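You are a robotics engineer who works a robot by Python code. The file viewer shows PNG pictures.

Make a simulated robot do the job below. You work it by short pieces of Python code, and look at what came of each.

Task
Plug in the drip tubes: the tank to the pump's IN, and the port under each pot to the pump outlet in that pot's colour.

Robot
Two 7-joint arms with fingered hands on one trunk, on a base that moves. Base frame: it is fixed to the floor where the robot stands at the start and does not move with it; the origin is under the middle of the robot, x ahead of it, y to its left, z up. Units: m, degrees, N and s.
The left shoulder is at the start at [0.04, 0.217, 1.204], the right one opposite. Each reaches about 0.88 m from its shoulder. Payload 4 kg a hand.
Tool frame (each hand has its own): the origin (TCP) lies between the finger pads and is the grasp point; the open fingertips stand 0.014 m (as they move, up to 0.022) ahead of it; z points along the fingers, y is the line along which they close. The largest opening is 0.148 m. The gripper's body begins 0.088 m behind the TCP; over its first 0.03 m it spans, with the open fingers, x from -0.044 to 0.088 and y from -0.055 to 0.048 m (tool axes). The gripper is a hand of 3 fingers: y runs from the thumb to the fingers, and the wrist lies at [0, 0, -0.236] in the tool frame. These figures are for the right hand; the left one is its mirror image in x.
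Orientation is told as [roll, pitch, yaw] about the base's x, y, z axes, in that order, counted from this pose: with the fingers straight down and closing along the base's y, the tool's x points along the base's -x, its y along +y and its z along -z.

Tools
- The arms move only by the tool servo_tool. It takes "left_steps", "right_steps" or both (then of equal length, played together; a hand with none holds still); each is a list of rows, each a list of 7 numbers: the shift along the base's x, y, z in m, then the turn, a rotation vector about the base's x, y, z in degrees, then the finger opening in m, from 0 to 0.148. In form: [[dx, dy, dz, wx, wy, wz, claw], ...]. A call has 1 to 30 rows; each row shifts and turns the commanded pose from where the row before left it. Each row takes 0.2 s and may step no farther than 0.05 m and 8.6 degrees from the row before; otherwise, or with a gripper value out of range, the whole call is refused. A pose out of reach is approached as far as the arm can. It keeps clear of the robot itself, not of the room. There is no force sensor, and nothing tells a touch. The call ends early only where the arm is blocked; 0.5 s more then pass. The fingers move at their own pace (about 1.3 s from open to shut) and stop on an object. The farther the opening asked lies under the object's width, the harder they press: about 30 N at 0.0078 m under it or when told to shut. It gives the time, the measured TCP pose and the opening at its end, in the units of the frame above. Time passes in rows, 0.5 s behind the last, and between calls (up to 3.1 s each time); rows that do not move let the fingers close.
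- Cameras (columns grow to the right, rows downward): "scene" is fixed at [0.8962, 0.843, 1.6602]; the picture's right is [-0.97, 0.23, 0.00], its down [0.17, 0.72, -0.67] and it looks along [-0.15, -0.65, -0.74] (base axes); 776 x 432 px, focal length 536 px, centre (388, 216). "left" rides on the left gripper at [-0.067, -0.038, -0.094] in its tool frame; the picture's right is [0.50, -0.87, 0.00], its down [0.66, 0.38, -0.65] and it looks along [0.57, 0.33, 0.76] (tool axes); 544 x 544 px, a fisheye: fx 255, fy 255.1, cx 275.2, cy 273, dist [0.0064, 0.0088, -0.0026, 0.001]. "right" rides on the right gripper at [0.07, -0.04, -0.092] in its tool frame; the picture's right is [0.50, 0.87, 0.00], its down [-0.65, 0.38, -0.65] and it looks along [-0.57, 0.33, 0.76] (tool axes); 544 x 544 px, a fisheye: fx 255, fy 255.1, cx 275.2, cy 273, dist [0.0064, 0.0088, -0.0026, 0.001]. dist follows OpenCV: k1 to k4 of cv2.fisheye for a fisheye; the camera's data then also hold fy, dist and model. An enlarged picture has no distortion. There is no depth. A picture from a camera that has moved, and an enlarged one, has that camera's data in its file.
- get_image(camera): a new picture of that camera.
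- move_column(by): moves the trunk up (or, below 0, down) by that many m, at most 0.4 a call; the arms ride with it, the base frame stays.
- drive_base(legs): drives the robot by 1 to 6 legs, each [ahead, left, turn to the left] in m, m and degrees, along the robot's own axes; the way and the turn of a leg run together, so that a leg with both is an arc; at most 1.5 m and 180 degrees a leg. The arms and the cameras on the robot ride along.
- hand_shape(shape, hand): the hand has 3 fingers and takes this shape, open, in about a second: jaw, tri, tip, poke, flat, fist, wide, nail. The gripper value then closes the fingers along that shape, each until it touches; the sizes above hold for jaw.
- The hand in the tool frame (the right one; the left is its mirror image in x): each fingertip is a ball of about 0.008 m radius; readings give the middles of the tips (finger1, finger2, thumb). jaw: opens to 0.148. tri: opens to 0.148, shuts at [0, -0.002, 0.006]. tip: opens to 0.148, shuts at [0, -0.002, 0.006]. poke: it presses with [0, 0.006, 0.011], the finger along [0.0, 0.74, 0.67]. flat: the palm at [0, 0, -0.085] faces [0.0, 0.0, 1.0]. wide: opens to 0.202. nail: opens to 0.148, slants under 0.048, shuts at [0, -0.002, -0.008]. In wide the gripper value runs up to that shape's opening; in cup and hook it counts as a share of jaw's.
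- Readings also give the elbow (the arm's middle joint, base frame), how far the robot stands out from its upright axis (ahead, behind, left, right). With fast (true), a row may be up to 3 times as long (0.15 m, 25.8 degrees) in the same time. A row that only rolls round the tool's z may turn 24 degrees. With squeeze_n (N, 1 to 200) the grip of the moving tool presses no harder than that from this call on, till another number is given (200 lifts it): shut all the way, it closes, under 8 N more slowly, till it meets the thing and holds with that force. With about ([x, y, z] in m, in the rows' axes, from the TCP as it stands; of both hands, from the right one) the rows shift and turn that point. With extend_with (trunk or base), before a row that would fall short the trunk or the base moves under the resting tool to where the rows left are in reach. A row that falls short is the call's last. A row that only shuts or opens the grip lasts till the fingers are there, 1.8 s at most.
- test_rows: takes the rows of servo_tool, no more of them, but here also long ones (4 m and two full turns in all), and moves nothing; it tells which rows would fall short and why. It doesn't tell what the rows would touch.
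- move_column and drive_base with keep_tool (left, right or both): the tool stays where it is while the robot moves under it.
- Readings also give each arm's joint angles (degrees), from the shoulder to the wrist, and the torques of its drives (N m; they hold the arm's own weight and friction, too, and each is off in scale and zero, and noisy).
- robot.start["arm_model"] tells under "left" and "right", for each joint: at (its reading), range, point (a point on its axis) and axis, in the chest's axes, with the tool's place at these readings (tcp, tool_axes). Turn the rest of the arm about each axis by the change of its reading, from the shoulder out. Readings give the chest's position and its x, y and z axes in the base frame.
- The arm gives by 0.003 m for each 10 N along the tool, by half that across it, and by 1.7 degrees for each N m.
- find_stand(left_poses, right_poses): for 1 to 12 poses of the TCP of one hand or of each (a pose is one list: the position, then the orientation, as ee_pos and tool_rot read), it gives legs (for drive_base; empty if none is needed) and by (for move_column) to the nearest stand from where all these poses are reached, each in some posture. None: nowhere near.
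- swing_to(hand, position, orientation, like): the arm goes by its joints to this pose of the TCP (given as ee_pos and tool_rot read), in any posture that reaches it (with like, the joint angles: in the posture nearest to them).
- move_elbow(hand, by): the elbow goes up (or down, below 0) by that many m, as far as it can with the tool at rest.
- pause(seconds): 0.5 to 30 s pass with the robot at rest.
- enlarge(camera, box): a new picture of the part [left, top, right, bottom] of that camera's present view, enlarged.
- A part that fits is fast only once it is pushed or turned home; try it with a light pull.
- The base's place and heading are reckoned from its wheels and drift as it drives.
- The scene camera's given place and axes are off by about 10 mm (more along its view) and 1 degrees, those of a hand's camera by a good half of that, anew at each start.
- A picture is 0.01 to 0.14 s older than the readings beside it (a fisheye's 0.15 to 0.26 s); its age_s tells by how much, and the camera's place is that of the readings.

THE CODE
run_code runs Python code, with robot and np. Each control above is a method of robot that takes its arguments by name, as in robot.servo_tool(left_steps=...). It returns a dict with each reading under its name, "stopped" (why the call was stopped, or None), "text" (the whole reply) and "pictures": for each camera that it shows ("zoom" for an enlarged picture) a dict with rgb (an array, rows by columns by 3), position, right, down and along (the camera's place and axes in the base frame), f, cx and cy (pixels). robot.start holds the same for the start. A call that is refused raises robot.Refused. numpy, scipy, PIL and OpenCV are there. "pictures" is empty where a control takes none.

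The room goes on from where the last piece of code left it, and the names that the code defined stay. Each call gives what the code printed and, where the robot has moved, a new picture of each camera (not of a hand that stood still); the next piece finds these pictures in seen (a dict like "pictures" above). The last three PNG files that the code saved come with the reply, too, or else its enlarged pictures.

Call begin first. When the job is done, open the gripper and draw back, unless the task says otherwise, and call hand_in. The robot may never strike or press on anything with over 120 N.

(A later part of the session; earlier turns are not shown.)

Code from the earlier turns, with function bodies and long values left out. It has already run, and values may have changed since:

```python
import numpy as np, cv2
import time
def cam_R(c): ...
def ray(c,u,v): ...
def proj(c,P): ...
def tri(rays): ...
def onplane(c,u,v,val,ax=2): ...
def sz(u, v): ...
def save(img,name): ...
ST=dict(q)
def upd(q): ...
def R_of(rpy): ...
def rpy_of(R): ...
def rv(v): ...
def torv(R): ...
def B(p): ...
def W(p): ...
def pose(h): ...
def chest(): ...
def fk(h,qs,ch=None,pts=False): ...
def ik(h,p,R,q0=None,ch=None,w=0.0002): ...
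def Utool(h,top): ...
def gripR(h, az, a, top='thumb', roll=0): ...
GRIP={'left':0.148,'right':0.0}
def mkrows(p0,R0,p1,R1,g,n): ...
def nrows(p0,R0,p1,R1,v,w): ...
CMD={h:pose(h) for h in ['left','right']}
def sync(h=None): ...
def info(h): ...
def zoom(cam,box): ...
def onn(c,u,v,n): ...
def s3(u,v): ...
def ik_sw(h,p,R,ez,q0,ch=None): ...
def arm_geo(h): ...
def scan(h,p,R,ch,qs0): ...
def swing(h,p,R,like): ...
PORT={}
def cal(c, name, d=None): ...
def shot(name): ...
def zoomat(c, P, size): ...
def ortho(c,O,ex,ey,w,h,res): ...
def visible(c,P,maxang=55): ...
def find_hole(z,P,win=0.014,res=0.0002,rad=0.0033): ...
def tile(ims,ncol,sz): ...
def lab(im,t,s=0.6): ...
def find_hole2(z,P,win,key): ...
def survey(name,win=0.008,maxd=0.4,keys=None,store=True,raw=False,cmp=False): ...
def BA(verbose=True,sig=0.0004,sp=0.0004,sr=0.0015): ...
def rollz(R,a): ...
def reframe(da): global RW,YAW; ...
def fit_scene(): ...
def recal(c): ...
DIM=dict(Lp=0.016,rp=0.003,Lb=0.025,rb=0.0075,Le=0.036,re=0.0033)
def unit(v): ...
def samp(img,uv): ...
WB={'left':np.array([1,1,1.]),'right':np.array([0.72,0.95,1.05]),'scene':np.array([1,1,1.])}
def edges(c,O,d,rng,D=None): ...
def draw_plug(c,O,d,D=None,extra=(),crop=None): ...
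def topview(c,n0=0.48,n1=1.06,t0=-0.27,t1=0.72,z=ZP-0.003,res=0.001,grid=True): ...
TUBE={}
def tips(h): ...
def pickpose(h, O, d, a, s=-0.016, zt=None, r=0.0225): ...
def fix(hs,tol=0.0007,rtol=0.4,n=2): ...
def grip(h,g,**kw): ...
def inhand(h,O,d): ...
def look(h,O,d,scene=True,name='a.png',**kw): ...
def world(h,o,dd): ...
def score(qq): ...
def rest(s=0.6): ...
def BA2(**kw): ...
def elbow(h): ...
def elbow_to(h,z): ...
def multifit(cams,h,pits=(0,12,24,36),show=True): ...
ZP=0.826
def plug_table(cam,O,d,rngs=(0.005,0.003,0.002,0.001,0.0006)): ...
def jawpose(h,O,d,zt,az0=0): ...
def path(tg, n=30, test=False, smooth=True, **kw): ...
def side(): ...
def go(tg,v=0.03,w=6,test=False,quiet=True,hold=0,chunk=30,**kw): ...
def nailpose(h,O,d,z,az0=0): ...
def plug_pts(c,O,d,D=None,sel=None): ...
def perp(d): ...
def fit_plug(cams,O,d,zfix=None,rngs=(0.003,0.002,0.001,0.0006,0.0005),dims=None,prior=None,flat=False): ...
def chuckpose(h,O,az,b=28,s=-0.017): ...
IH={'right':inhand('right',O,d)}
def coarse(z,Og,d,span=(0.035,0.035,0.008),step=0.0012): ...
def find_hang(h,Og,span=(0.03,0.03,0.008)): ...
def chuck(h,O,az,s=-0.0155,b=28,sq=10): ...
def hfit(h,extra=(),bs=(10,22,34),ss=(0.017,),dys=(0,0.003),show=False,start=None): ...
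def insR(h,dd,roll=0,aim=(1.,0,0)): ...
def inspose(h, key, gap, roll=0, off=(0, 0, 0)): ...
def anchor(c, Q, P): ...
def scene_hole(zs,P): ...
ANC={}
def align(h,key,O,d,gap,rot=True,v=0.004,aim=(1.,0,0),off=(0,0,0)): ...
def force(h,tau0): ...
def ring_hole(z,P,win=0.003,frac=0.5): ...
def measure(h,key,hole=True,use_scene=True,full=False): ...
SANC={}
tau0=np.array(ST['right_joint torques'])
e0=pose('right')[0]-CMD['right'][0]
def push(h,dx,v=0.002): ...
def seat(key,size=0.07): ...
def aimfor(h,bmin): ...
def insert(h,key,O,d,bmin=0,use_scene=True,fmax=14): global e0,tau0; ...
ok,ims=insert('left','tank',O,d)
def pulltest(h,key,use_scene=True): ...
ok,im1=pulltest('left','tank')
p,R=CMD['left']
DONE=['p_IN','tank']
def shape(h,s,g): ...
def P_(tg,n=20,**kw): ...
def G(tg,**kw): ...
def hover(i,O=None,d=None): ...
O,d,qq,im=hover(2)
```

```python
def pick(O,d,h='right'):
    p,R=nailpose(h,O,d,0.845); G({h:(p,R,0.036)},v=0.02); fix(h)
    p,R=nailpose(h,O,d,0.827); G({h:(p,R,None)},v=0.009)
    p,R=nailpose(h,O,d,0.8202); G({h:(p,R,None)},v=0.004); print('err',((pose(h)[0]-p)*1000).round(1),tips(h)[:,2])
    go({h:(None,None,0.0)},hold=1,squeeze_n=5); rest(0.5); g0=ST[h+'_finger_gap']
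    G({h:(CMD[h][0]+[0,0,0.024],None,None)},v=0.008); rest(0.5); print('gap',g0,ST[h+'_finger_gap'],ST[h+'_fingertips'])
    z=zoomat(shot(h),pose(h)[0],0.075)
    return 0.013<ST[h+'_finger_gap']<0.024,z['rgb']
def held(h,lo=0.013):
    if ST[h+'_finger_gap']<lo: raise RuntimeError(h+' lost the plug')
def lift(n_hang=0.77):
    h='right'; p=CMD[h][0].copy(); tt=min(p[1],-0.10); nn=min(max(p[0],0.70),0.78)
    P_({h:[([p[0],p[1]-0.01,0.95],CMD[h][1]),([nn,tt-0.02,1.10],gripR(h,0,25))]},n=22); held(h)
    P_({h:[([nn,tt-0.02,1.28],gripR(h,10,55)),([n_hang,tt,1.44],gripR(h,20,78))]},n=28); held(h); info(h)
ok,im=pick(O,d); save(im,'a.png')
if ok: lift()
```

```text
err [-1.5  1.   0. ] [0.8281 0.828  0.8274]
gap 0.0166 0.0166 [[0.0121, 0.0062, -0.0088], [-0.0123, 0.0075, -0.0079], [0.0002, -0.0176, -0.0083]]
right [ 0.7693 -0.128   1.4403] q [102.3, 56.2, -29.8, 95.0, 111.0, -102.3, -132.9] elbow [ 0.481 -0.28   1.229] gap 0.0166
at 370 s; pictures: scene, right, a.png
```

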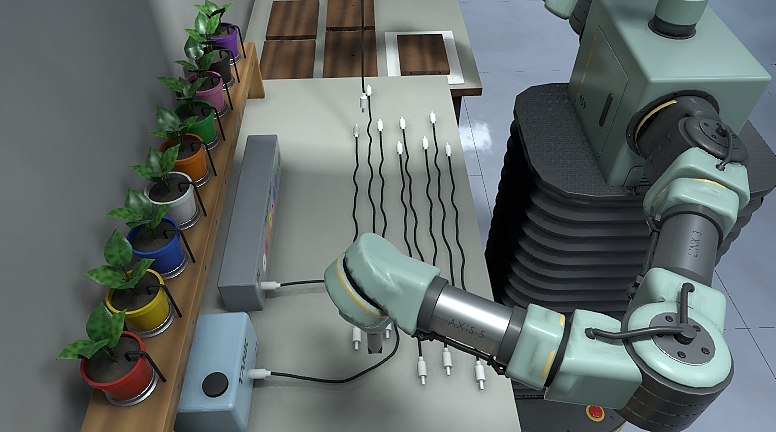

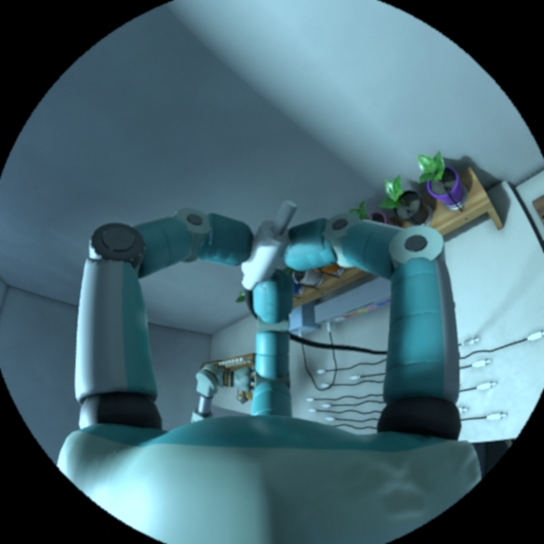

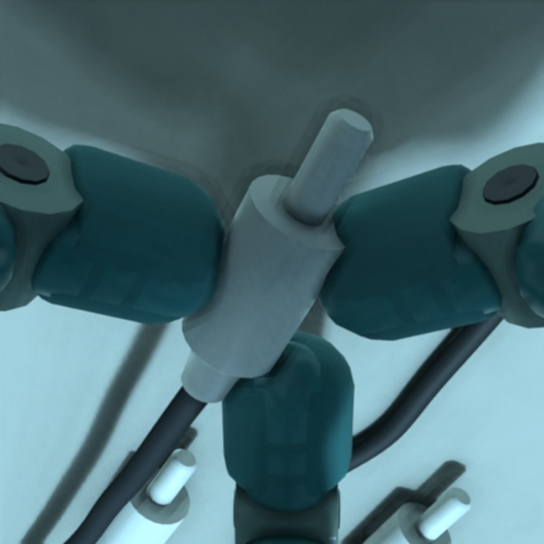

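```python
DOWN=np.array([0,0,-1.]); AZ={'left':90,'right':-90}; SG={'left':1,'right':-1}
def find_hang(h,Og,span=(0.035,0.035,0.008)):
    c=shot(h); z=zoomat(c,Og+[0,0,0.025],0.13); O0,s=coarse(z,Og,DOWN,span)
    z=zoomat(c,O0+[0,0,0.012],0.085); v=unit(O0-z['position'])
    res=[fit_plug([z],O0+k*v,DOWN,rngs=(0.004,0.003,0.002,0.001,0.0006),prior=lambda O,dd:dd[:2]/0.06) for k in (0,-0.008,0.008)]
    O,dd,D,qq=max(res,key=lambda r:score(r[3])); print('hang',O0,'%.1f'%s,'->',O,dd,list(qq[0].values()))
    return O,dd,score(qq),z
def view_hang(h,Og):
    p,R=chuckpose(h,Og,AZ[h]); G({h:(p+[-0.025,SG[h]*0.05,0.035],R,0.08)},v=0.02); rest(0.6)
    O,d,s,z=find_hang(h,Og)
    if s<38: save(draw_plug(z,O,d),'a.png'); raise RuntimeError('hanging plug not found')
    return O,d,z
def chuck(h,O,d,z0,s=-0.017,b=30,sq=7):
    az=AZ[h]; p,R=chuckpose(h,O,az,b,s); back=np.array([0,SG[h],0.])
    P_({h:[(p+0.035*back+[0,0,0.008],R)]},n=5) if False else None
    G({h:(p+0.035*back+[0,0,0.005],R,0.05)},v=0.02); G({h:(p,R,0.042)},v=0.009); rest(0.6)
    z=zoomat(shot(h),O-0.01*d,0.08); v=unit(O-z['position']); pr=lambda O,dd:dd[:2]/0.06
    st=[(O,d),(O-0.003*v,d),(O+0.003*v,d),(O,DOWN)]
    O2,d2,D,qq=max([fit_plug([z],a,b_,prior=pr) for a,b_ in st],key=lambda r:score(r[3]))
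    print('pre',O2,d2,list(qq[0].values()),'shift mm',((O2-O)*1000).round(1)); im0=draw_plug(z,O2,d2)
    if score(qq)<30: save(im0,'a.png'); raise RuntimeError('poor fit')
    dl=O2-O; al=dl@v; O2=O2-0.5*al*v if abs(al)<0.006 else O2
    p,R=chuckpose(h,O2+s*(d2-DOWN),az,b,s); sync(h); G({h:(p,R,None)},v=0.008)
    go({h:(None,None,0.0)},hold=1,squeeze_n=sq); rest(0.6); print('gap',ST[h+'_finger_gap'],ST[h+'_fingertips'])
    O,d,z=hfit(h); IH[h]=inhand(h,O,d)
    return [im0,draw_plug(z,O,d)]
def phase1(nh=0.77):
    P_({'right':[([nh,0.28,1.44],gripR('right',20,78))]},n=28); held('right')
    Og=np.array([nh-0.027,0.356,0.916]); O,d,z=view_hang('left',Og)
    return [draw_plug(z,O,d)]+chuck('left',O,d,z)
ims=phase1(); save(tile(ims,3,400),'a.png')
```

```text
hang [0.7428 0.3582 0.916 ] 9.0 -> [0.7404 0.3599 0.9147] [ 0.0281  0.0268 -0.9992] [27, 10, 12, 5, 0, 10]
pre [0.7398 0.3586 0.9163] [ 0.0286  0.0181 -0.9994] [27, 7, 13, 6, 0, 7] shift mm [-0.7 -1.3  1.6]
gap 0.0128 [[-0.0102, 0.0061, 0.0052], [0.0138, 0.0084, 0.0049], [0.0001, -0.0129, 0.0048]]
left [[7, 2, 4, 6, 2, 6]] in hand [ 0.0013 -0.006   0.0219] [ 0.0108 -0.3582  0.9336] b 21.0 side 0.6 tipdist [0.0125 0.0147 0.0126] axial [-0.0201 -0.0209 -0.0136]
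at 390 s; pictures: scene, right, left, a.png
```

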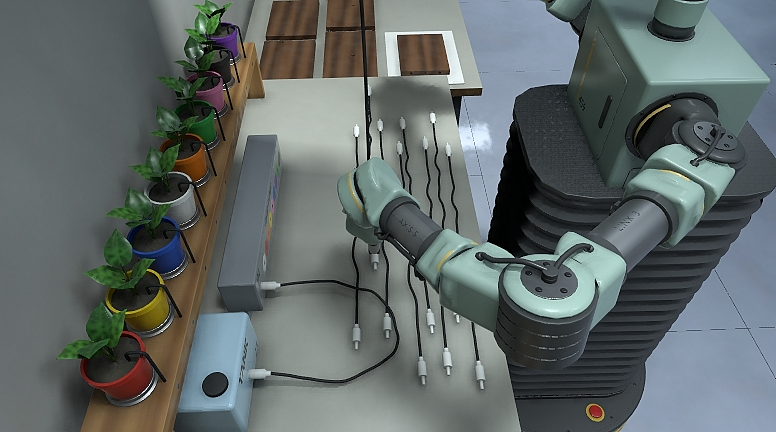

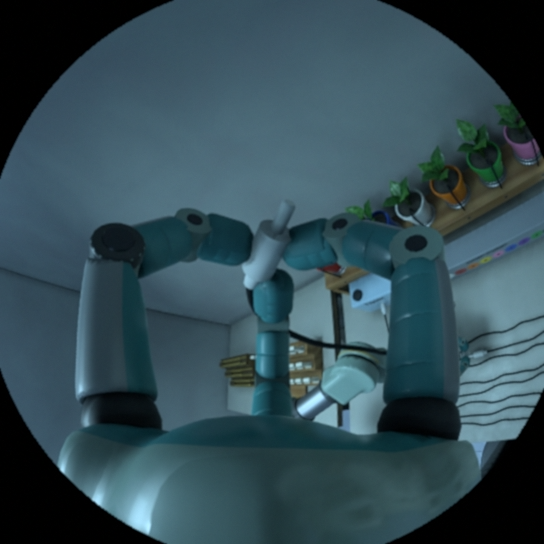

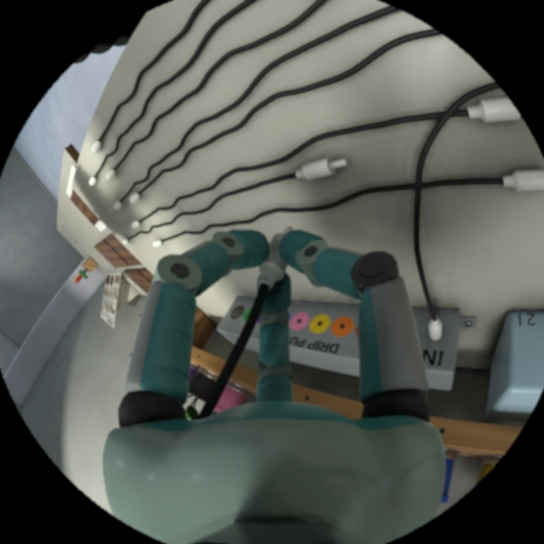

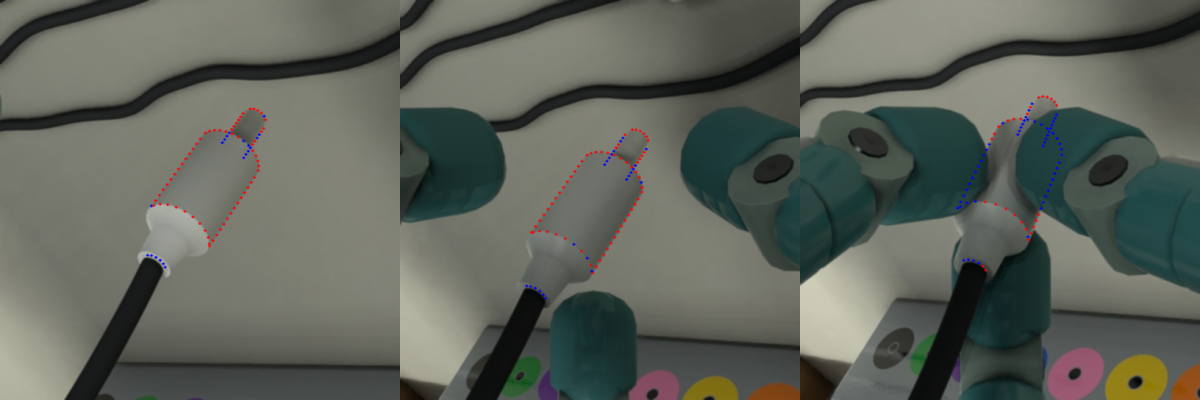

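```python
def phase2(dn=-0.02):
    gr=lambda az,a:gripR('right',az,a); gl=lambda az,a:gripR('left',az,a)
    P_({'right':[([0.79+dn,0.20,1.34],gr(15,65)),([0.80+dn,0.066,1.20],gr(0,40))],'left':[([0.77+dn,0.40,1.02],gl(80,-5)),([0.81+dn,0.406,1.17],gl(30,45))]},n=24)
    held('right'); held('left',0.006)
    P_({'right':[([0.78+dn,0.036,1.07],gr(0,15)),([0.76+dn,0.076,0.94],gr(0,0))],'left':[([0.82+dn,0.316,1.28],gl(0,70)),([0.83+dn,0.176,1.375],gl(-20,85))]},n=24)
    held('left',0.006)
    G({'right':(None,None,0.06)},hold=1)
    G({'right':([0.75+dn,0.0,0.97],gr(-20,0),None),'left':([0.83+dn,0.176,1.45],None,None)},v=0.015)
    shape('right','jaw',0.08)
    G({'right':([0.72+dn,0.09,0.975],gr(-90,-28),0.08)})
    Og=np.array([0.745+dn,0.214,0.918]); O,d,z=view_hang('right',Og)
    return [draw_plug(z,O,d)]+chuck('right',O,d,z)
ims=phase2()
O,d,z=hfit('left',start=world('left',*IH['left']),bs=(15,)); IH['left']=inhand('left',O,d)
save(tile(ims+[draw_plug(z,O,d)],4,380),'a.png')
```

```text
hang [0.7176 0.2078 0.918 ] 9.0 -> [0.7141 0.2013 0.9237] [-0.0474 -0.0274 -0.9985] [28, 4, 10, 6, 6, 9]
pre [0.7129 0.201  0.9233] [-0.0459 -0.0317 -0.9984] [20, 8, 10, 6, 6, 8] shift mm [-1.2 -0.3 -0.4]
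gap 0.0108 [[0.0134, 0.0075, 0.0056], [-0.0105, 0.0054, 0.0068], [-0.0002, -0.0132, 0.0059]]
right [[10, 4, 8, 6, 5, 6]] in hand [ 0.002  -0.0045  0.0197] [ 0.017  -0.3471  0.9377] b 20.3 side 1.0 tipdist [0.0133 0.0131 0.0131] axial [-0.0172 -0.0157 -0.0099]
left [[6, 3, 5, 6, 4, 0]] in hand [ 0.0026 -0.005   0.0235] [ 0.0345 -0.3062  0.9514] b 17.8 side 2.0 tipdist [0.0124 0.0139 0.0118] axial [-0.0221 -0.0214 -0.0152]
at 419 s; pictures: scene, right, left, a.png
```

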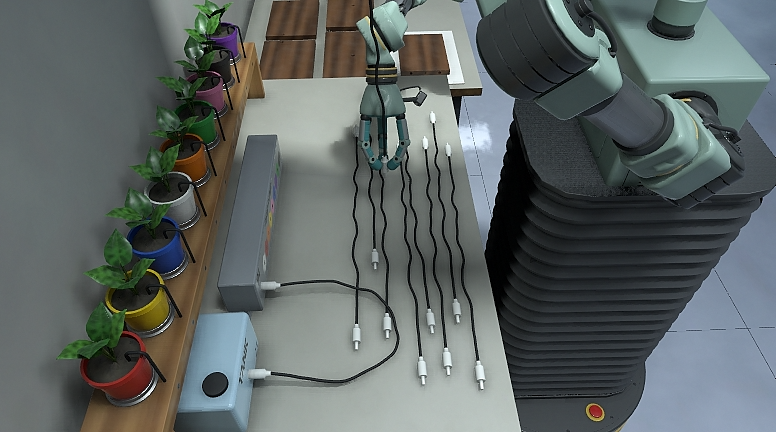

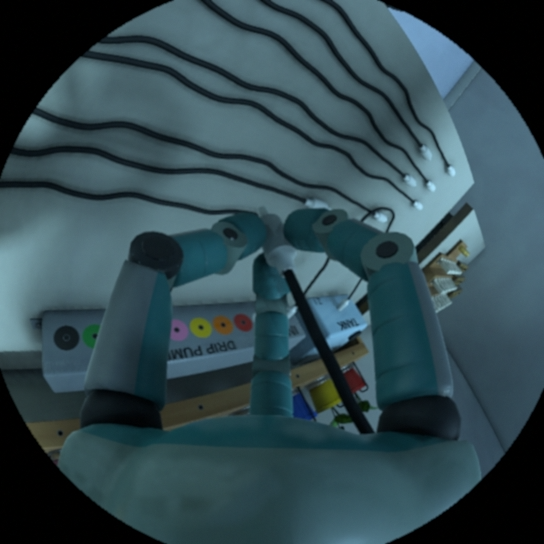

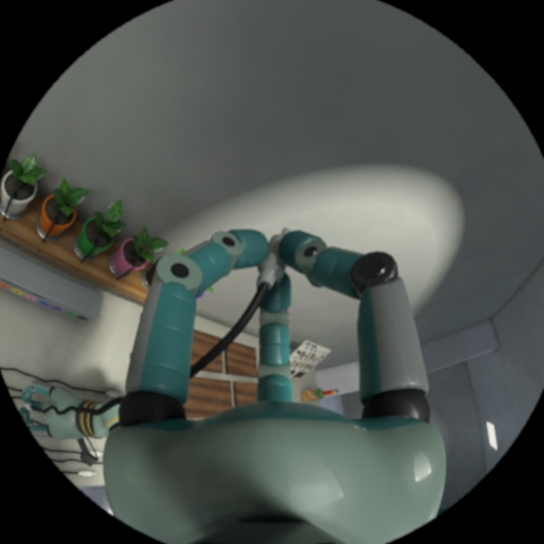

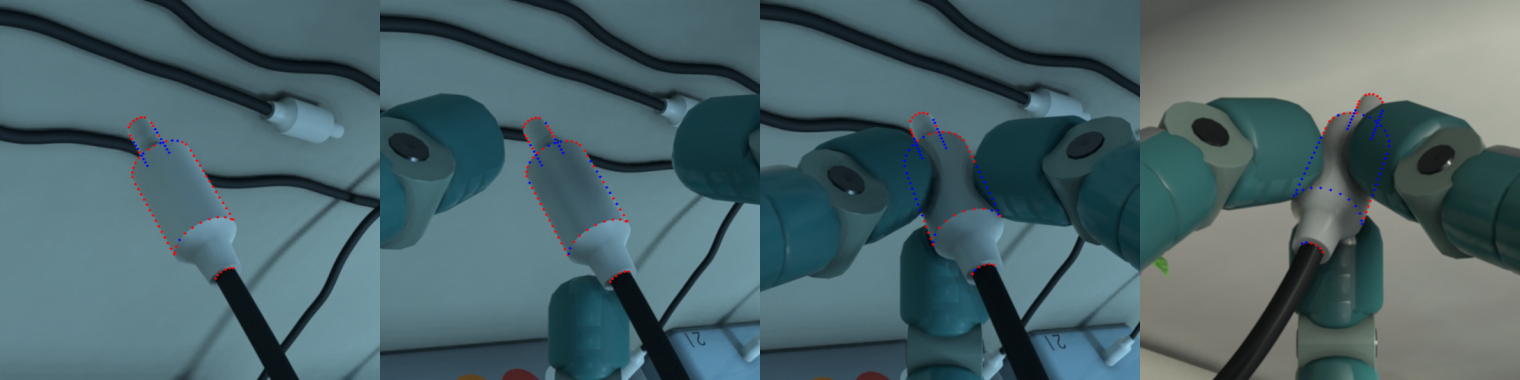

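```python
def untangle(tl,tr,zl=1.05,zr=1.02):
    # from phase 2 (left high, right low) to side by side, pointing ahead
    gr=lambda az,a:gripR('right',az,a); gl=lambda az,a:gripR('left',az,a)
    t2=min(tr,0.10)
    P_({'right':[([0.73,0.13,0.98],gr(-75,-10)),([0.77,t2,1.03],gr(-25,35)),([0.81,t2,zr],gr(0,60))],
        'left':[([0.81,0.20,1.34],gl(-15,82)),([0.82,t2+0.27,1.22],gl(-5,75))]},n=24)
    held('left',0.006); held('right',0.006)
    P_({'right':[([0.82,tr,zr],gr(0,65))],'left':[([0.84,tl,zl],gl(0,68))]},n=18)
    held('left',0.006); held('right',0.006); info('left'); info('right')
def approach(h,key,roll=0,bmin=0,via=(-0.035,0,0.06),use_scene=True,refit=True):
    if refit:
        O,d,z=hfit(h,start=world(h,*IH[h]),bs=(10,20)); IH[h]=inhand(h,O,d)
    o,dd=IH[h]; aim=unit(aimfor(h,bmin)); R=insR(h,dd,roll,aim); O=PORT[key]-np.array([0.014,0,0])-DIM['Lp']*aim; p=O-R@o
    P_({h:[(p+via,R),(p,R)]},n=16); rest(0.5); info(h); ANC.pop(h,None)
    return measure(h,key,full=True,use_scene=use_scene)
untangle(0.48,0.17)
O,d,qq,ims=approach('right','p_blue',bmin=12); save(tile(ims,2,450),'a.png')
```

```text
left [0.8392 0.4793 1.0515] q [96.3, 56.6, -99.8, 132.5, 47.7, -90.5, -62.6] elbow [0.524 0.741 1.174] gap 0.0114
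right [0.8198 0.1716 1.0201] q [91.2, 24.3, -97.9, 126.2, 63.2, -119.2, -38.9] elbow [ 0.626 -0.111  1.155] gap 0.0125
right [[5, 0, 1, 0, 4, 6]] in hand [ 0.0034 -0.0088  0.0223] [ 0.0567 -0.5338  0.8437] b 32.3 side 3.3 tipdist [0.0116 0.0134 0.0129] axial [-0.0229 -0.0228 -0.0131]
right [0.8888 0.1946 0.8637] q [78.3, 19.9, -104.0, 100.7, 39.6, -85.7, -55.9] elbow [ 0.624 -0.082  1.074] gap 0.0126
anchors mm [-0.5  0.9  0.1] 3.0 [ 0.3  0.2 -0.1] 3.3
right p_blue [[2, 1, 0, 0, 6, 5], [6, 2, 3, 0, 1, 0]] tip-port mm [-17.08  -4.92  -3.18] yaw -7.8 pitch -5.9 axial [-19.6 -22.8 -13.5] b 28.9
at 434 s; pictures: scene, right, left, a.png
```

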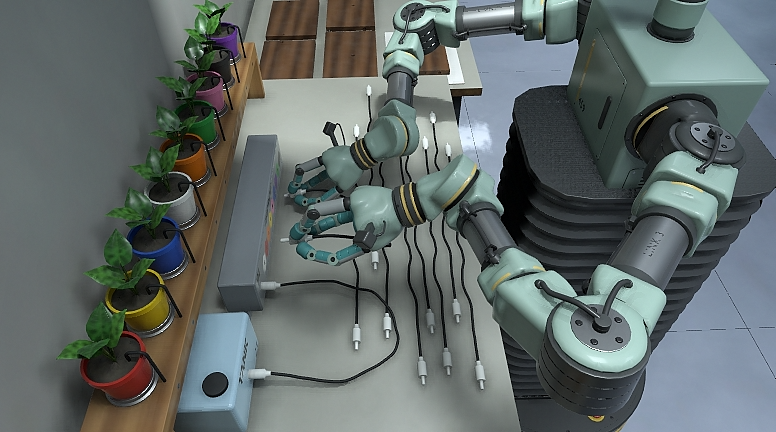

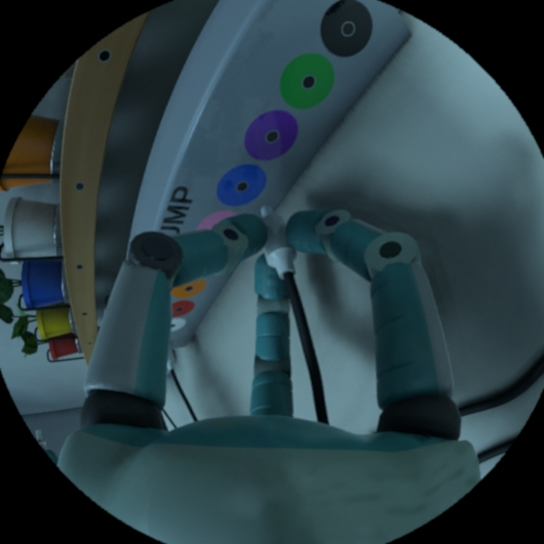

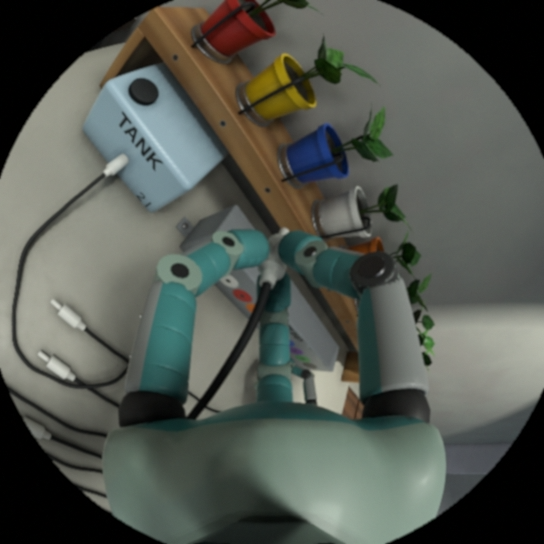

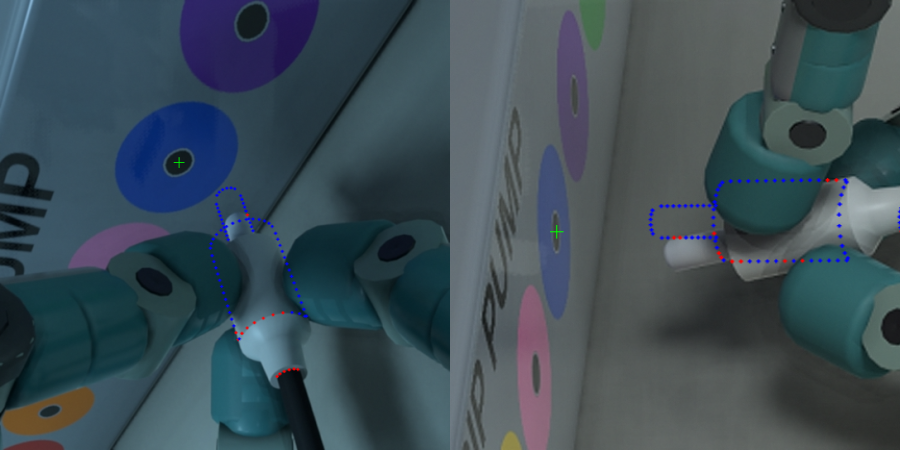

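```python
def prep(c):
    if 'f32' in c and c.get('normed'): return
    g=cv2.GaussianBlur(c['rgb'].astype(np.float32),(0,0),1.0); H,Wd=g.shape[:2]
    top=np.percentile((g/WB[c['name']]).min(2)[H//4:3*H//4,Wd//4:3*Wd//4],98); c['f32']=g*min(2.5,max(1,185/top)); c['normed']=True
_edges=edges
def edges(c,O,d,rng,D=None):
    prep(c); return _edges(c,O,d,rng,D)
def emaps(c,ppm):
    prep(c); g=c['f32']/WB[c['name']]; g=cv2.GaussianBlur(g,(0,0),max(0.5,0.00012*ppm))
    gx=cv2.Sobel(g,-1,1,0)/8;gy=cv2.Sobel(g,-1,0,1)/8
    sat=(g.max(2)-g.min(2))/(g.max(2)+1); wh=(np.clip((0.3-sat)/0.08,0,1)*np.clip((g.mean(2)-50)/25,0,1)).astype(np.float32)
    mag=np.sqrt((gx**2+gy**2).sum(2))+1e-3; M=[]
    for k in range(16):
        a=k*np.pi/8; n=np.array([np.cos(a),np.sin(a)]); r=np.linalg.norm(gx*n[0]+gy*n[1],axis=2).astype(np.float32)
        e=np.tanh(r*ppm/6000/3.5)*(r/mag)**8; s=0.0007*ppm
        w=cv2.warpAffine(wh,np.float32([[1,0,n[0]*s],[0,1,n[1]*s]]),wh.shape[::-1]); M.append((e*w).astype(np.float32))
    return M
def sil(c,O,d):
    D=DIM; v=c['position']-O; h=(v*d).sum(1,keepdims=True); vp=v-h*d; rho=np.linalg.norm(vp,axis=1,keepdims=True); e1=vp/rho; e2=np.cross(d,e1)
    L=[]; hm=h.mean(); rm=rho.mean()
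    s0=0.002 if hm>0 else max(0.002,min(0.009,D['rb']*(-hm)/rm))
    for a,b,r,n in [(-D['Lb']+0.001,-0.001,D['rb'],10),(s0,D['Lp']-0.001,D['rp'],7)]:
        an=np.arccos(r/rm)
        for sg in (1,-1):
            for s in np.linspace(a,b,n): L.append((s,r*np.cos(an),sg*r*np.sin(an),1,0,0,s,0,0))
    for s,r,sg,n,am,nm in [(0,D['rb'],1,10,70,'s'),(D['Lp']-0.0003,D['rp']-0.0003,1,6,55,'t'),(-D['Le'],D['re'],-1,5,55,'e'),(-D['Lb'],D['rb'],-1,7,65,'r')]:
        facing=(hm-s)*sg>0
        if nm=='e' and facing: r=0.0025
        f=-1 if facing and nm=='t' else 1
        for a in np.radians(np.linspace(-am,am,n)):
            x,y=f*np.cos(a),f*np.sin(a); k=0.3 if f<0 else 1; L.append((s,r*x,r*y,0,-y,x,s-sg*0.003,k*r*x,k*r*y))
    L=np.array(L); F=np.stack([d,e1,e2],1)
    P=O[:,None]+L[:,:3]@F; uv=proj(c,P.reshape(-1,3)); t=proj(c,(P+1e-4*L[:,3:6]@F).reshape(-1,3))-uv; I=proj(c,(O[:,None]+L[:,6:]@F).reshape(-1,3))
    n=np.c_[-t[:,1],t[:,0]]; n*=np.sign(((uv-I)*n).sum(1))[:,None]
    return uv,np.round(np.arctan2(n[:,1],n[:,0])/(np.pi/8)).astype(int)%16,len(L)
def search(cams,C,R,T=None,mu=None,sd=None,nbest=4):
    # pose in the tool frame round the chuck centre C: x,y,s,b,side
    rs=np.random.RandomState(0); maps=[]
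    for c in cams:
        ppm=np.linalg.norm(proj(c,C+0.001*c['right'])-proj(c,C))/0.001; maps.append((emaps(c,ppm),ppm))
    def od(X):
        b,s=np.radians(X[:,3]),np.radians(X[:,4]); d=np.c_[np.sin(s),-np.sin(b)*np.cos(s),np.cos(b)*np.cos(s)]@R.T
        return C+X[:,:1]*R[:,0]+X[:,1:2]*R[:,1]+X[:,2:3]*d,d
    def blur(sg): return [np.stack([cv2.GaussianBlur(m,(0,0),sg*ppm)*max(1,(sg/0.00025)**0.8) for m in M]) for M,ppm in maps]
    def sc(X,BM):
        O,d=od(X); S=0
        for c,M in zip(cams,BM):
            uv,k,n=sil(c,O,d); u=np.clip(uv[:,0].astype(int),0,M.shape[2]-1);v=np.clip(uv[:,1].astype(int),0,M.shape[1]-1)
            S=S+M[k,v,u].reshape(-1,n).sum(1)
        return S
    mu=np.array([0,0,0.018,17,0]) if mu is None else mu; sd=np.array([0.0018,0.0018,0.003,8,4.]) if sd is None else sd
    B1,B2,B3=blur(0.0007),blur(0.00035),blur(0.00018)
    X=mu+rs.randn(9000,5)*sd; pen=lambda X:0.25*(((X-mu)/sd)**2).sum(1); S=sc(X,B1)-pen(X); X=X[np.argsort(-S)[:40]]
    for BM,f in [(B1,0.25),(B2,0.15),(B2,0.1),(B3,0.06),(B3,0.035)]:
        Y=X[:,None]+rs.randn(len(X),50,5)*sd*f; Y[:,0]=X; S=(sc(Y.reshape(-1,5),BM)-pen(Y.reshape(-1,5))).reshape(len(X),50)
        X=Y[np.arange(len(X)),S.argmax(1)]; S=S.max(1); o=np.argsort(-S)[:max(12,int(len(X)*0.7))]; X=X[o];S=S[o]
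    O,d=od(X[:nbest]); return list(zip(O,d)),S[0]
def bestfit(cams,h,sh=0,start=None):
    p,R=pose(h); T=tips(h)+sh; st,S=search(cams,T.mean(0),R,nbest=2)
    pr=lambda O,d:(np.linalg.norm(np.cross(T-O,d),axis=1)-0.0128)/(0.0015 if len(cams)==1 else 0.004)
    res=[fit_plug(cams,O,d,rngs=(0.001,0.0006,0.0005),prior=pr) for O,d in st+([start] if start else [])]
    O,d,D,qq=max(res,key=lambda r:score(r[3])); return O,d,qq,S,T
def hfit(h,extra=(),start=None,**kw):
    p,R=pose(h); z=zoomat(shot(h),tips(h).mean(0)+0.002*R[:,2],0.075)
    O,d,qq,S,T=bestfit([z]+list(extra),h,start=start); o,dd=inhand(h,O,d)
    print(h,'%.0f'%S,[list(x.values()) for x in qq],'in hand',o,'b %.1f side %.1f'%(np.degrees(np.arctan2(-dd[1],dd[2])),np.degrees(np.arcsin(dd[0]))),'tipdist',(np.linalg.norm(np.cross(T-O,d),axis=1)*1000).round(1),'axial',((T-O)@d*1000).round(1))
    return O,d,z
def measure(h,key,hole=True,use_scene=True,full=False):
    P=PORT[key]; O0,d0=world(h,*IH[h])
    c=shot(h); z=zoomat(c,(O0-0.01*d0)*0.75+P*0.25,0.09); s1=0
    if hole:
        Q,s1=ring_hole(z,P,0.0045)
        if s1>0.8: ANC[h]=anchor(z,Q,P)[1]
        else: print('hole not seen',s1)
    sh=ANC.get(h,np.zeros(3)); z['position']=z['position']+sh; cams=[z]
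    if use_scene:
        zs=zoomat(shot('scene'),P-[0.022,0,0],0.085)
        if hole:
            Q,s=scene_hole(zs,P)
            if s>1.2: SANC[key]=anchor(zs,Q,P)[1]
            print('anchors mm',(sh*1000).round(1),'%.1f'%s1,(SANC.get(key,np.zeros(3))*1000).round(1),'%.1f'%s)
        zs['position']=zs['position']+SANC.get(key,0); cams.append(zs)
    O,d,qq,S,T=bestfit(cams,h,sh,start=(O0+sh,d0))
    IH[h]=inhand(h,O-sh,d); tip=O+DIM['Lp']*d-P
    print(h,key,'%.0f'%S,[list(x.values()) for x in qq],'tip-port mm',(tip*1000).round(2),'yaw %.1f pitch %.1f'%(np.degrees(np.arcsin(d[1])),np.degrees(np.arcsin(d[2]))),'axial',((T-O)@d*1000).round(1),'b %.1f'%np.degrees(np.arccos(IH[h][1][2])))
    ims=[draw_plug(z,O,d,extra=[P])]+([draw_plug(zs,O,d,extra=[P])[:,172:604]] if use_scene else [])
    return O,d,qq,ims
t0=time.time(); O,d,z=hfit('right'); im=draw_plug(z,O,d); print(time.time()-t0)
O,d,qq,ims=measure('right','p_blue'); save(tile([im]+ims,3,450),'a.png'); print(time.time()-t0)
```

```text
right 29 [[6, 6, 5, 6, 5, 6]] in hand [ 0.003  -0.0041  0.0209] b 18.3 side 3.6 tipdist [12.5 13.6 13.3] axial [-18.3 -18.3 -13. ]
5.163420677185059
anchors mm [-0.5  0.9  0.1] 2.9 [ 0.2  0.4 -0.3] 3.3
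right p_blue 58 [[7, 5, 2, 3, 6, 6], [5, 13, 9, 0, 6, 5]] tip-port mm [-19.57   0.19  -8.03] yaw 0.4 pitch -14.4 axial [-18.4 -18.4 -13.1] b 18.3
16.469834089279175
at 434 s; pictures: a.png
```

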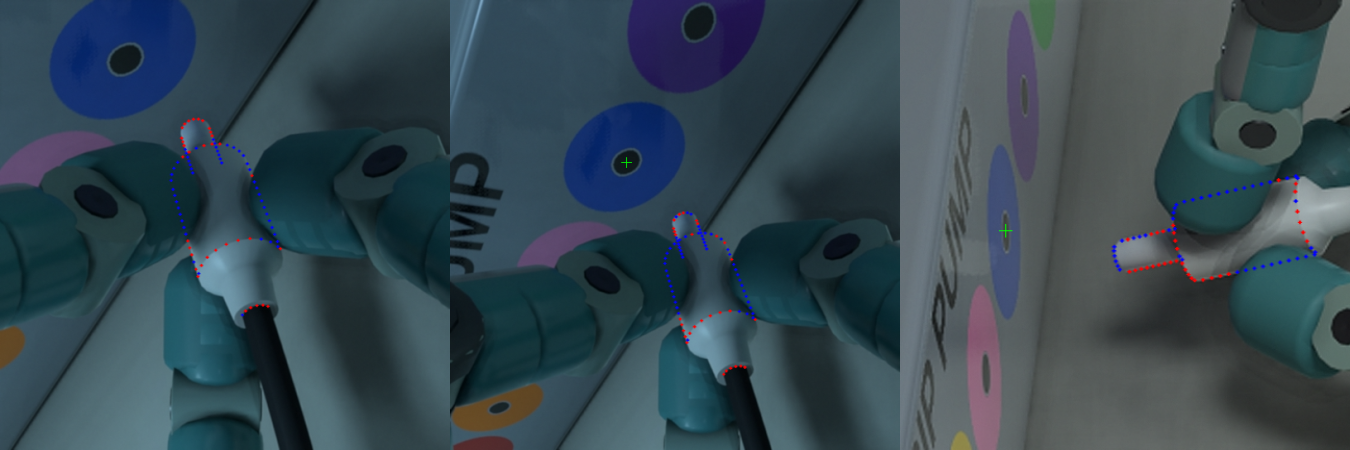

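```python
align('right','p_blue',O,d,0.012); rest(0.5); O,d,qq,ims=measure('right','p_blue')
ok,ims=insert('right','p_blue',O,d,bmin=12); print(ok)
if ok:
    ok2,im1=pulltest('right','p_blue'); print(ok2)
save(tile(ims,4,380),'a.png')
```

```text
anchors mm [-0.4  0.3 -0.4] 3.3 [ 0.2  0.6 -0.5] 2.8
right p_blue 59 [[8, 2, 8, 5, 4, 5], [1, 7, 8, 3, 6, 6]] tip-port mm [-12.28   1.53  -0.32] yaw 0.7 pitch 0.6 axial [-17.2 -17.9 -12.6] b 18.8
anchors mm [-0.8  0.8 -0.7] 3.1 [ 0.2  0.5 -0.5] 2.0
right p_blue 57 [[5, 3, 1, 0, 3, 6], [7, 10, 8, 2, 5, 6]] tip-port mm [-5.93 -0.1   0.18] yaw 0.2 pitch -0.7 axial [-17.8 -17.9 -13.3] b 18.1
push err mm [-1.6  0.6  0.7] F [-2.3 -1.3  0.5] gap 0.0116
push err mm [-2.9 -0.4 -0.5] F [ 4.7 -0.5 -1.2] gap 0.0126
push err mm [-2.   0.1 -0.9] F [ 5.2 -0.6 -0.6] gap 0.0127
push err mm [-3.4  2.  -0.5] F [ 8.2  0.3 -0.6] gap 0.0128
push err mm [-4.5 -0.6 -1.2] F [ 9.2 -0.1 -1.2] gap 0.0125
right at [0.9221 0.1969 0.8636] err mm [-4.7  1.8 -1.1] deg [-0.4  0.1  0.2] gap 0.0121 stopped: None
push err mm [-4.7  1.5 -0.5] F [ 9.1 -0.4 -0.8] gap 0.0121
right at [0.9226 0.1968 0.8636] err mm [-6.2  1.8 -1.1] deg [-0.3  0.1  0.3] gap 0.0126 stopped: None
push err mm [-6.2  1.5 -0.5] F [12.9 -0.1 -1.1] gap 0.0126
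right at [0.9234 0.1965 0.8628] err mm [-7.3  1.4 -1.9] deg [-0.3  0.1  0.3] gap 0.0127 stopped: None
push err mm [-7.3  1.1 -1.3] F [16.3  0.8 -1.8] gap 0.0127
right p_blue 31 [[7, 0, 0, 0, 2, 6], [1, 8, 2, 3, 5, 4]] tip-port mm [14.2   2.98 -3.61] yaw 2.9 pitch -3.4 axial [-16.8 -15.6 -11.5] b 15.3
True
push err mm [-0.4 -0.2 -0.2] F [ 1.3 -1.6  0.8] gap 0.0123
push err mm [ 0.8 -0.5  0.6] F [-3.4 -3.5  2.3] gap 0.0121
right p_blue 28 [[9, 0, 8, 0, 4, 4], [1, 5, 5, 2, 1, 1]] tip-port mm [14.12  1.25 -2.91] yaw 0.3 pitch -1.3 axial [-18.1 -16.3 -12.7] b 17.4
right at [0.9219 0.1943 0.864 ] err mm [-5.2 -0.8 -0.7] deg [-0.4 -0.   0.2] gap 0.0121 stopped: None
push err mm [-5.3 -1.1 -0.1] F [ 7.5 -1.5 -0.4] gap 0.0121
push err mm [-2.5 -0.9 -0.4] F [ 2.2 -1.4  0.5] gap 0.0121
True
at 458 s; pictures: scene, right, a.png
```

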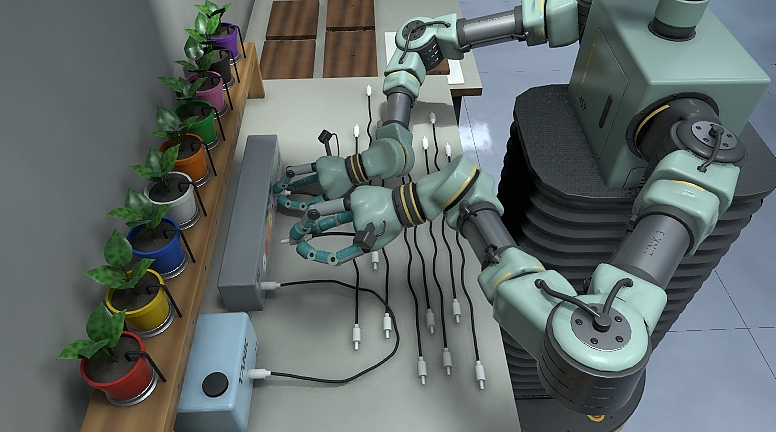

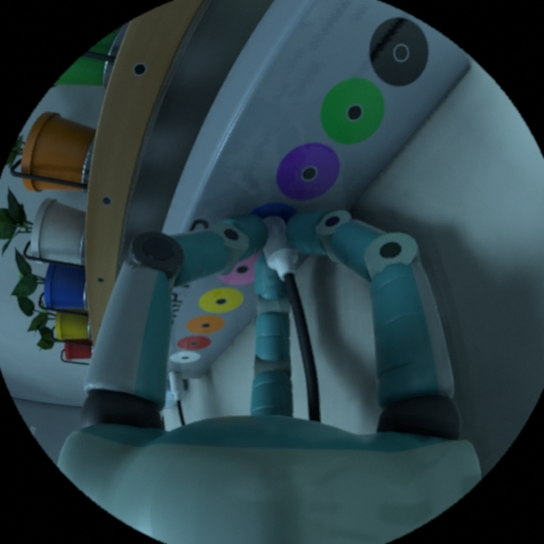

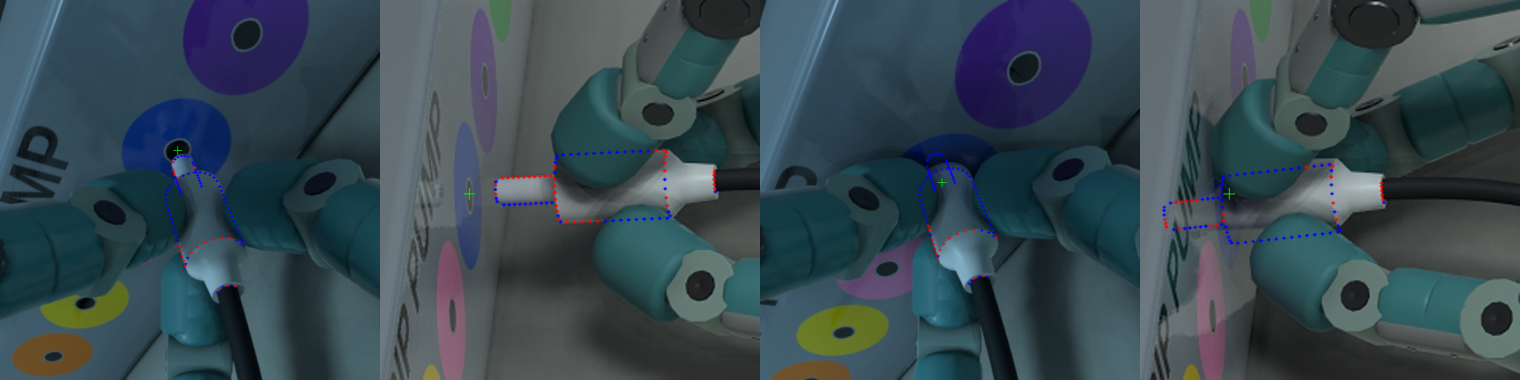

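```python
def depth(key,h=None,use_scene=True,size=0.075):
    # 1-D fit of how far the shoulder stands off the face
    P=PORT[key]; cams=[]; X=np.array([1.,0,0])
    if use_scene:
        zs=zoomat(shot('scene'),P-[0.02,0,0],size); zs['position']=zs['position']+SANC.get(key,0); cams.append(zs)
    if h:
        z=zoomat(shot(h),P-[0.02,0,0],0.08); z['position']=z['position']+ANC.get(h,0); cams.append(z)
    xs=np.arange(-0.014,0.002,0.0001); tot=0
    for c in cams:
        ppm=np.linalg.norm(proj(c,P+0.001*c['right'])-proj(c,P))/0.001; M=np.stack([cv2.GaussianBlur(m,(0,0),0.00015*ppm) for m in emaps(c,ppm)]); best=[]
        rg=[-0.0006,0,0.0006] if c['name']=='scene' else [-0.001,-0.0005,0,0.0005,0.001]
        for dy in rg:
            for dz in rg:
                uv,k,n=sil(c,P+xs[:,None]*X+[0,dy,dz],np.tile(X,(len(xs),1))); u=np.clip(uv[:,0].astype(int),0,M.shape[2]-1);v=np.clip(uv[:,1].astype(int),0,M.shape[1]-1)
                S=M[k,v,u].reshape(-1,n); w=np.r_[np.ones(20)*0.5,np.zeros(14),np.ones(10),np.zeros(6),np.ones(5)*2,np.ones(7)]; best.append(S@w)
        tot=tot+np.max(best,0)*(1 if c['name']=='scene' else 0.5)
    x=xs[tot.argmax()]; print(key,'stand-off mm %.1f'%(-x*1000),'score %.1f'%tot.max())
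    c=cams[0]; im=draw_plug(c,P+x*X,X,extra=[P]); return -x,lab(im[:,172:604] if c['name']=='scene' else im,key)
def release(h,key,park,g=0.03,back=(-0.02,0,0.008),up=(-0.04,0,0.07)):
    G({h:(None,None,g)},hold=1); p,R=CMD[h]
    P_({h:[(p+back,R),(p+up,R),(park,gripR(h,0,55))]},n=20); DONE.append(key)
release('right','p_blue',[0.80,-0.02,1.05]); x,im=depth('p_blue')
O,d,qq,ims=approach('left','s_blue',via=(-0.04,0,0.03)); save(tile([im]+ims,3,420),'a.png')
```

```text
p_blue stand-off mm -0.3 score 26.0
left 28 [[5, 4, 8, 5, 4, 6]] in hand [ 0.0002 -0.0008  0.0225] b 10.0 side 1.6 tipdist [11.1 14.2 14.1] axial [-17.7 -18.6 -15.3]
left [0.9598 0.4534 0.9605] q [80.2, 41.7, -104.3, 102.0, 11.3, -75.7, -52.9] elbow [0.584 0.67  1.1  ] gap 0.0132
anchors mm [0.4 0.  0.8] 3.2 [-0.4  0.4 -0.5] 3.9
left s_blue 57 [[5, 2, 6, 4, 0, 5], [8, 13, 13, 4, 4, 3]] tip-port mm [-14.38  -2.53   2.06] yaw 0.9 pitch -2.5 axial [-18.1 -17.9 -15.7] b 7.5
at 471 s; pictures: scene, right, left, a.png
```

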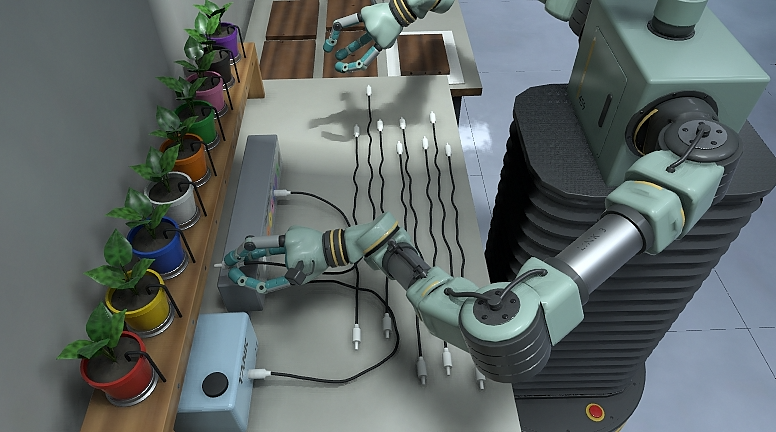

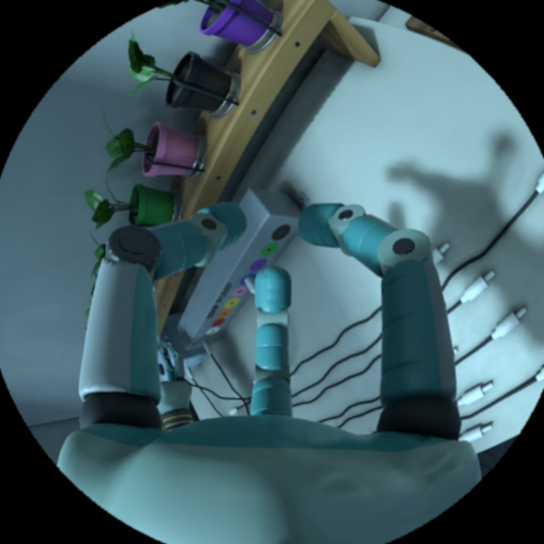

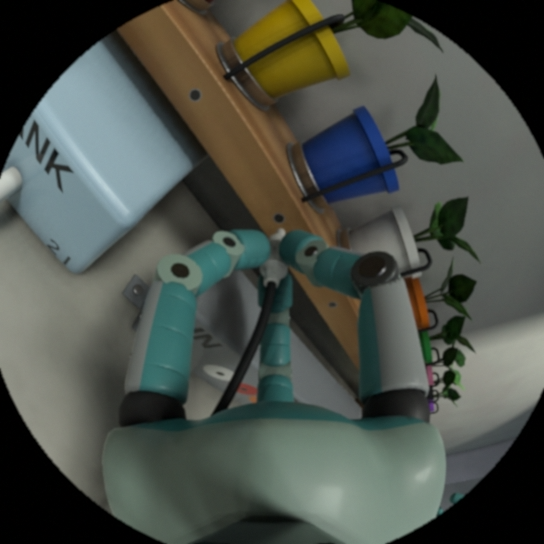

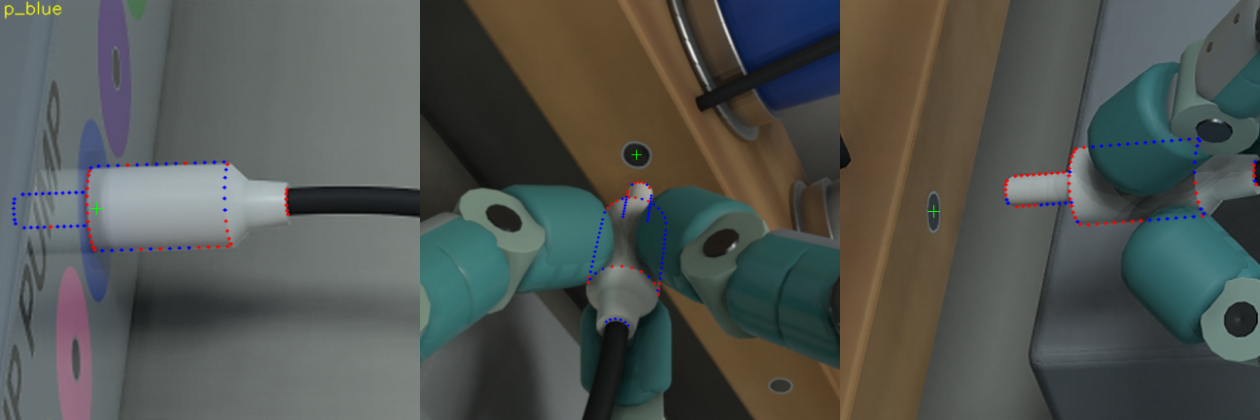

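```python
def push(h,dx,v=0.002):
    p,R=CMD[h]; n=max(1,int(np.ceil(abs(dx)/v-1e-6)))
    q=upd(robot.servo_tool(**{h+'_steps':mkrows(p,R,p+[dx,0,0],R,GRIP[h],n)})); CMD[h]=(p+[dx,0,0],R)
    e=pose(h)[0]-CMD[h][0]-e0; F=force(h,tau0); PLOG.append('%+.0f:%.1f/%.1fN'%(dx*1000,e[0]*1000,F[0]))
    if q['stopped']: print('stopped',q['stopped']); sync(h); raise RuntimeError('stopped')
    return e,F
def insert(h,key,O,d,bmin=0,use_scene=True,fmax=14):
    global tau0,e0,PLOG
    PLOG=[]
    for gap in (0.008,0.006,0.005):
        align(h,key,O,d,gap if np.degrees(np.arccos(d[0]))>7 else 0.006,aim=aimfor(h,bmin)); rest(0.5)
        O,d,qq,ims=measure(h,key,use_scene=use_scene); e=O+DIM['Lp']*d-PORT[key]
        if np.hypot(e[1],e[2])<0.0018: break
    else: return False,ims
    align(h,key,O,d,0.002,rot=False)
    tau0=np.array(ST[h+'_joint torques']); e0=pose(h)[0]-CMD[h][0]
    for i in range(2):
        e,F=push(h,0.004)
        if F[0]>6.5:
            print('blocked at entry',PLOG); rest(0.5); O,d,qq,im2=measure(h,key,hole=False,use_scene=use_scene); push(h,-0.009); return False,ims+im2
    for i in range(7):
        e,F=push(h,0.005 if i==0 else 0.003 if i<4 else 0.002)
        if F[0]>fmax or e[0]<-0.009: break
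    print(PLOG); PLOG=[]; rest(0.5); x,im=depth(key,None if use_scene else h,use_scene)
    if x>0.0007: return False,ims+[im]
    e,F=push(h,min(e[0],-0.003)-0.001,v=0.004)
    for i in range(3):
        if F[0]<-1.5 or e[0]>0.0025: break
        e,F=push(h,-0.0015)
    rest(0.5); x,im=depth(key,None if use_scene else h,use_scene)
    push(h,0.006,v=0.003); push(h,-0.003,v=0.003); print(PLOG)
    return x<0.0007,ims+[im]
ok,ims=insert('left','s_blue',O,d); print(ok)
if ok:
    release('left','s_blue',[0.78,0.62,1.10]); ims.append(depth('s_blue')[1])
save(tile(ims,4,380),'a.png')
```

```text
anchors mm [ 0.4 -0.2  1.2] 3.2 [-0.4  0.3 -0.4] 3.3
left s_blue 53 [[3, 2, 6, 4, 2, 3], [6, 12, 14, 2, 6, 3]] tip-port mm [-6.18  0.46 -1.12] yaw 0.4 pitch -0.2 axial [-18.9 -19.5 -16.5] b 7.8
['+4:-0.1/-0.6N', '+4:-0.9/5.0N', '+5:-1.9/6.8N', '+3:-3.6/10.5N', '+3:-3.8/9.2N', '+3:-4.0/12.9N', '+2:-5.5/17.4N']
s_blue stand-off mm -0.3 score 22.6
s_blue stand-off mm -0.3 score 22.9
['-7:-0.1/4.2N', '-2:1.0/-3.6N', '+6:-3.3/12.5N', '-3:-0.6/3.9N']
True
s_blue stand-off mm -0.6 score 28.6
at 489 s; pictures: scene, left, a.png
```

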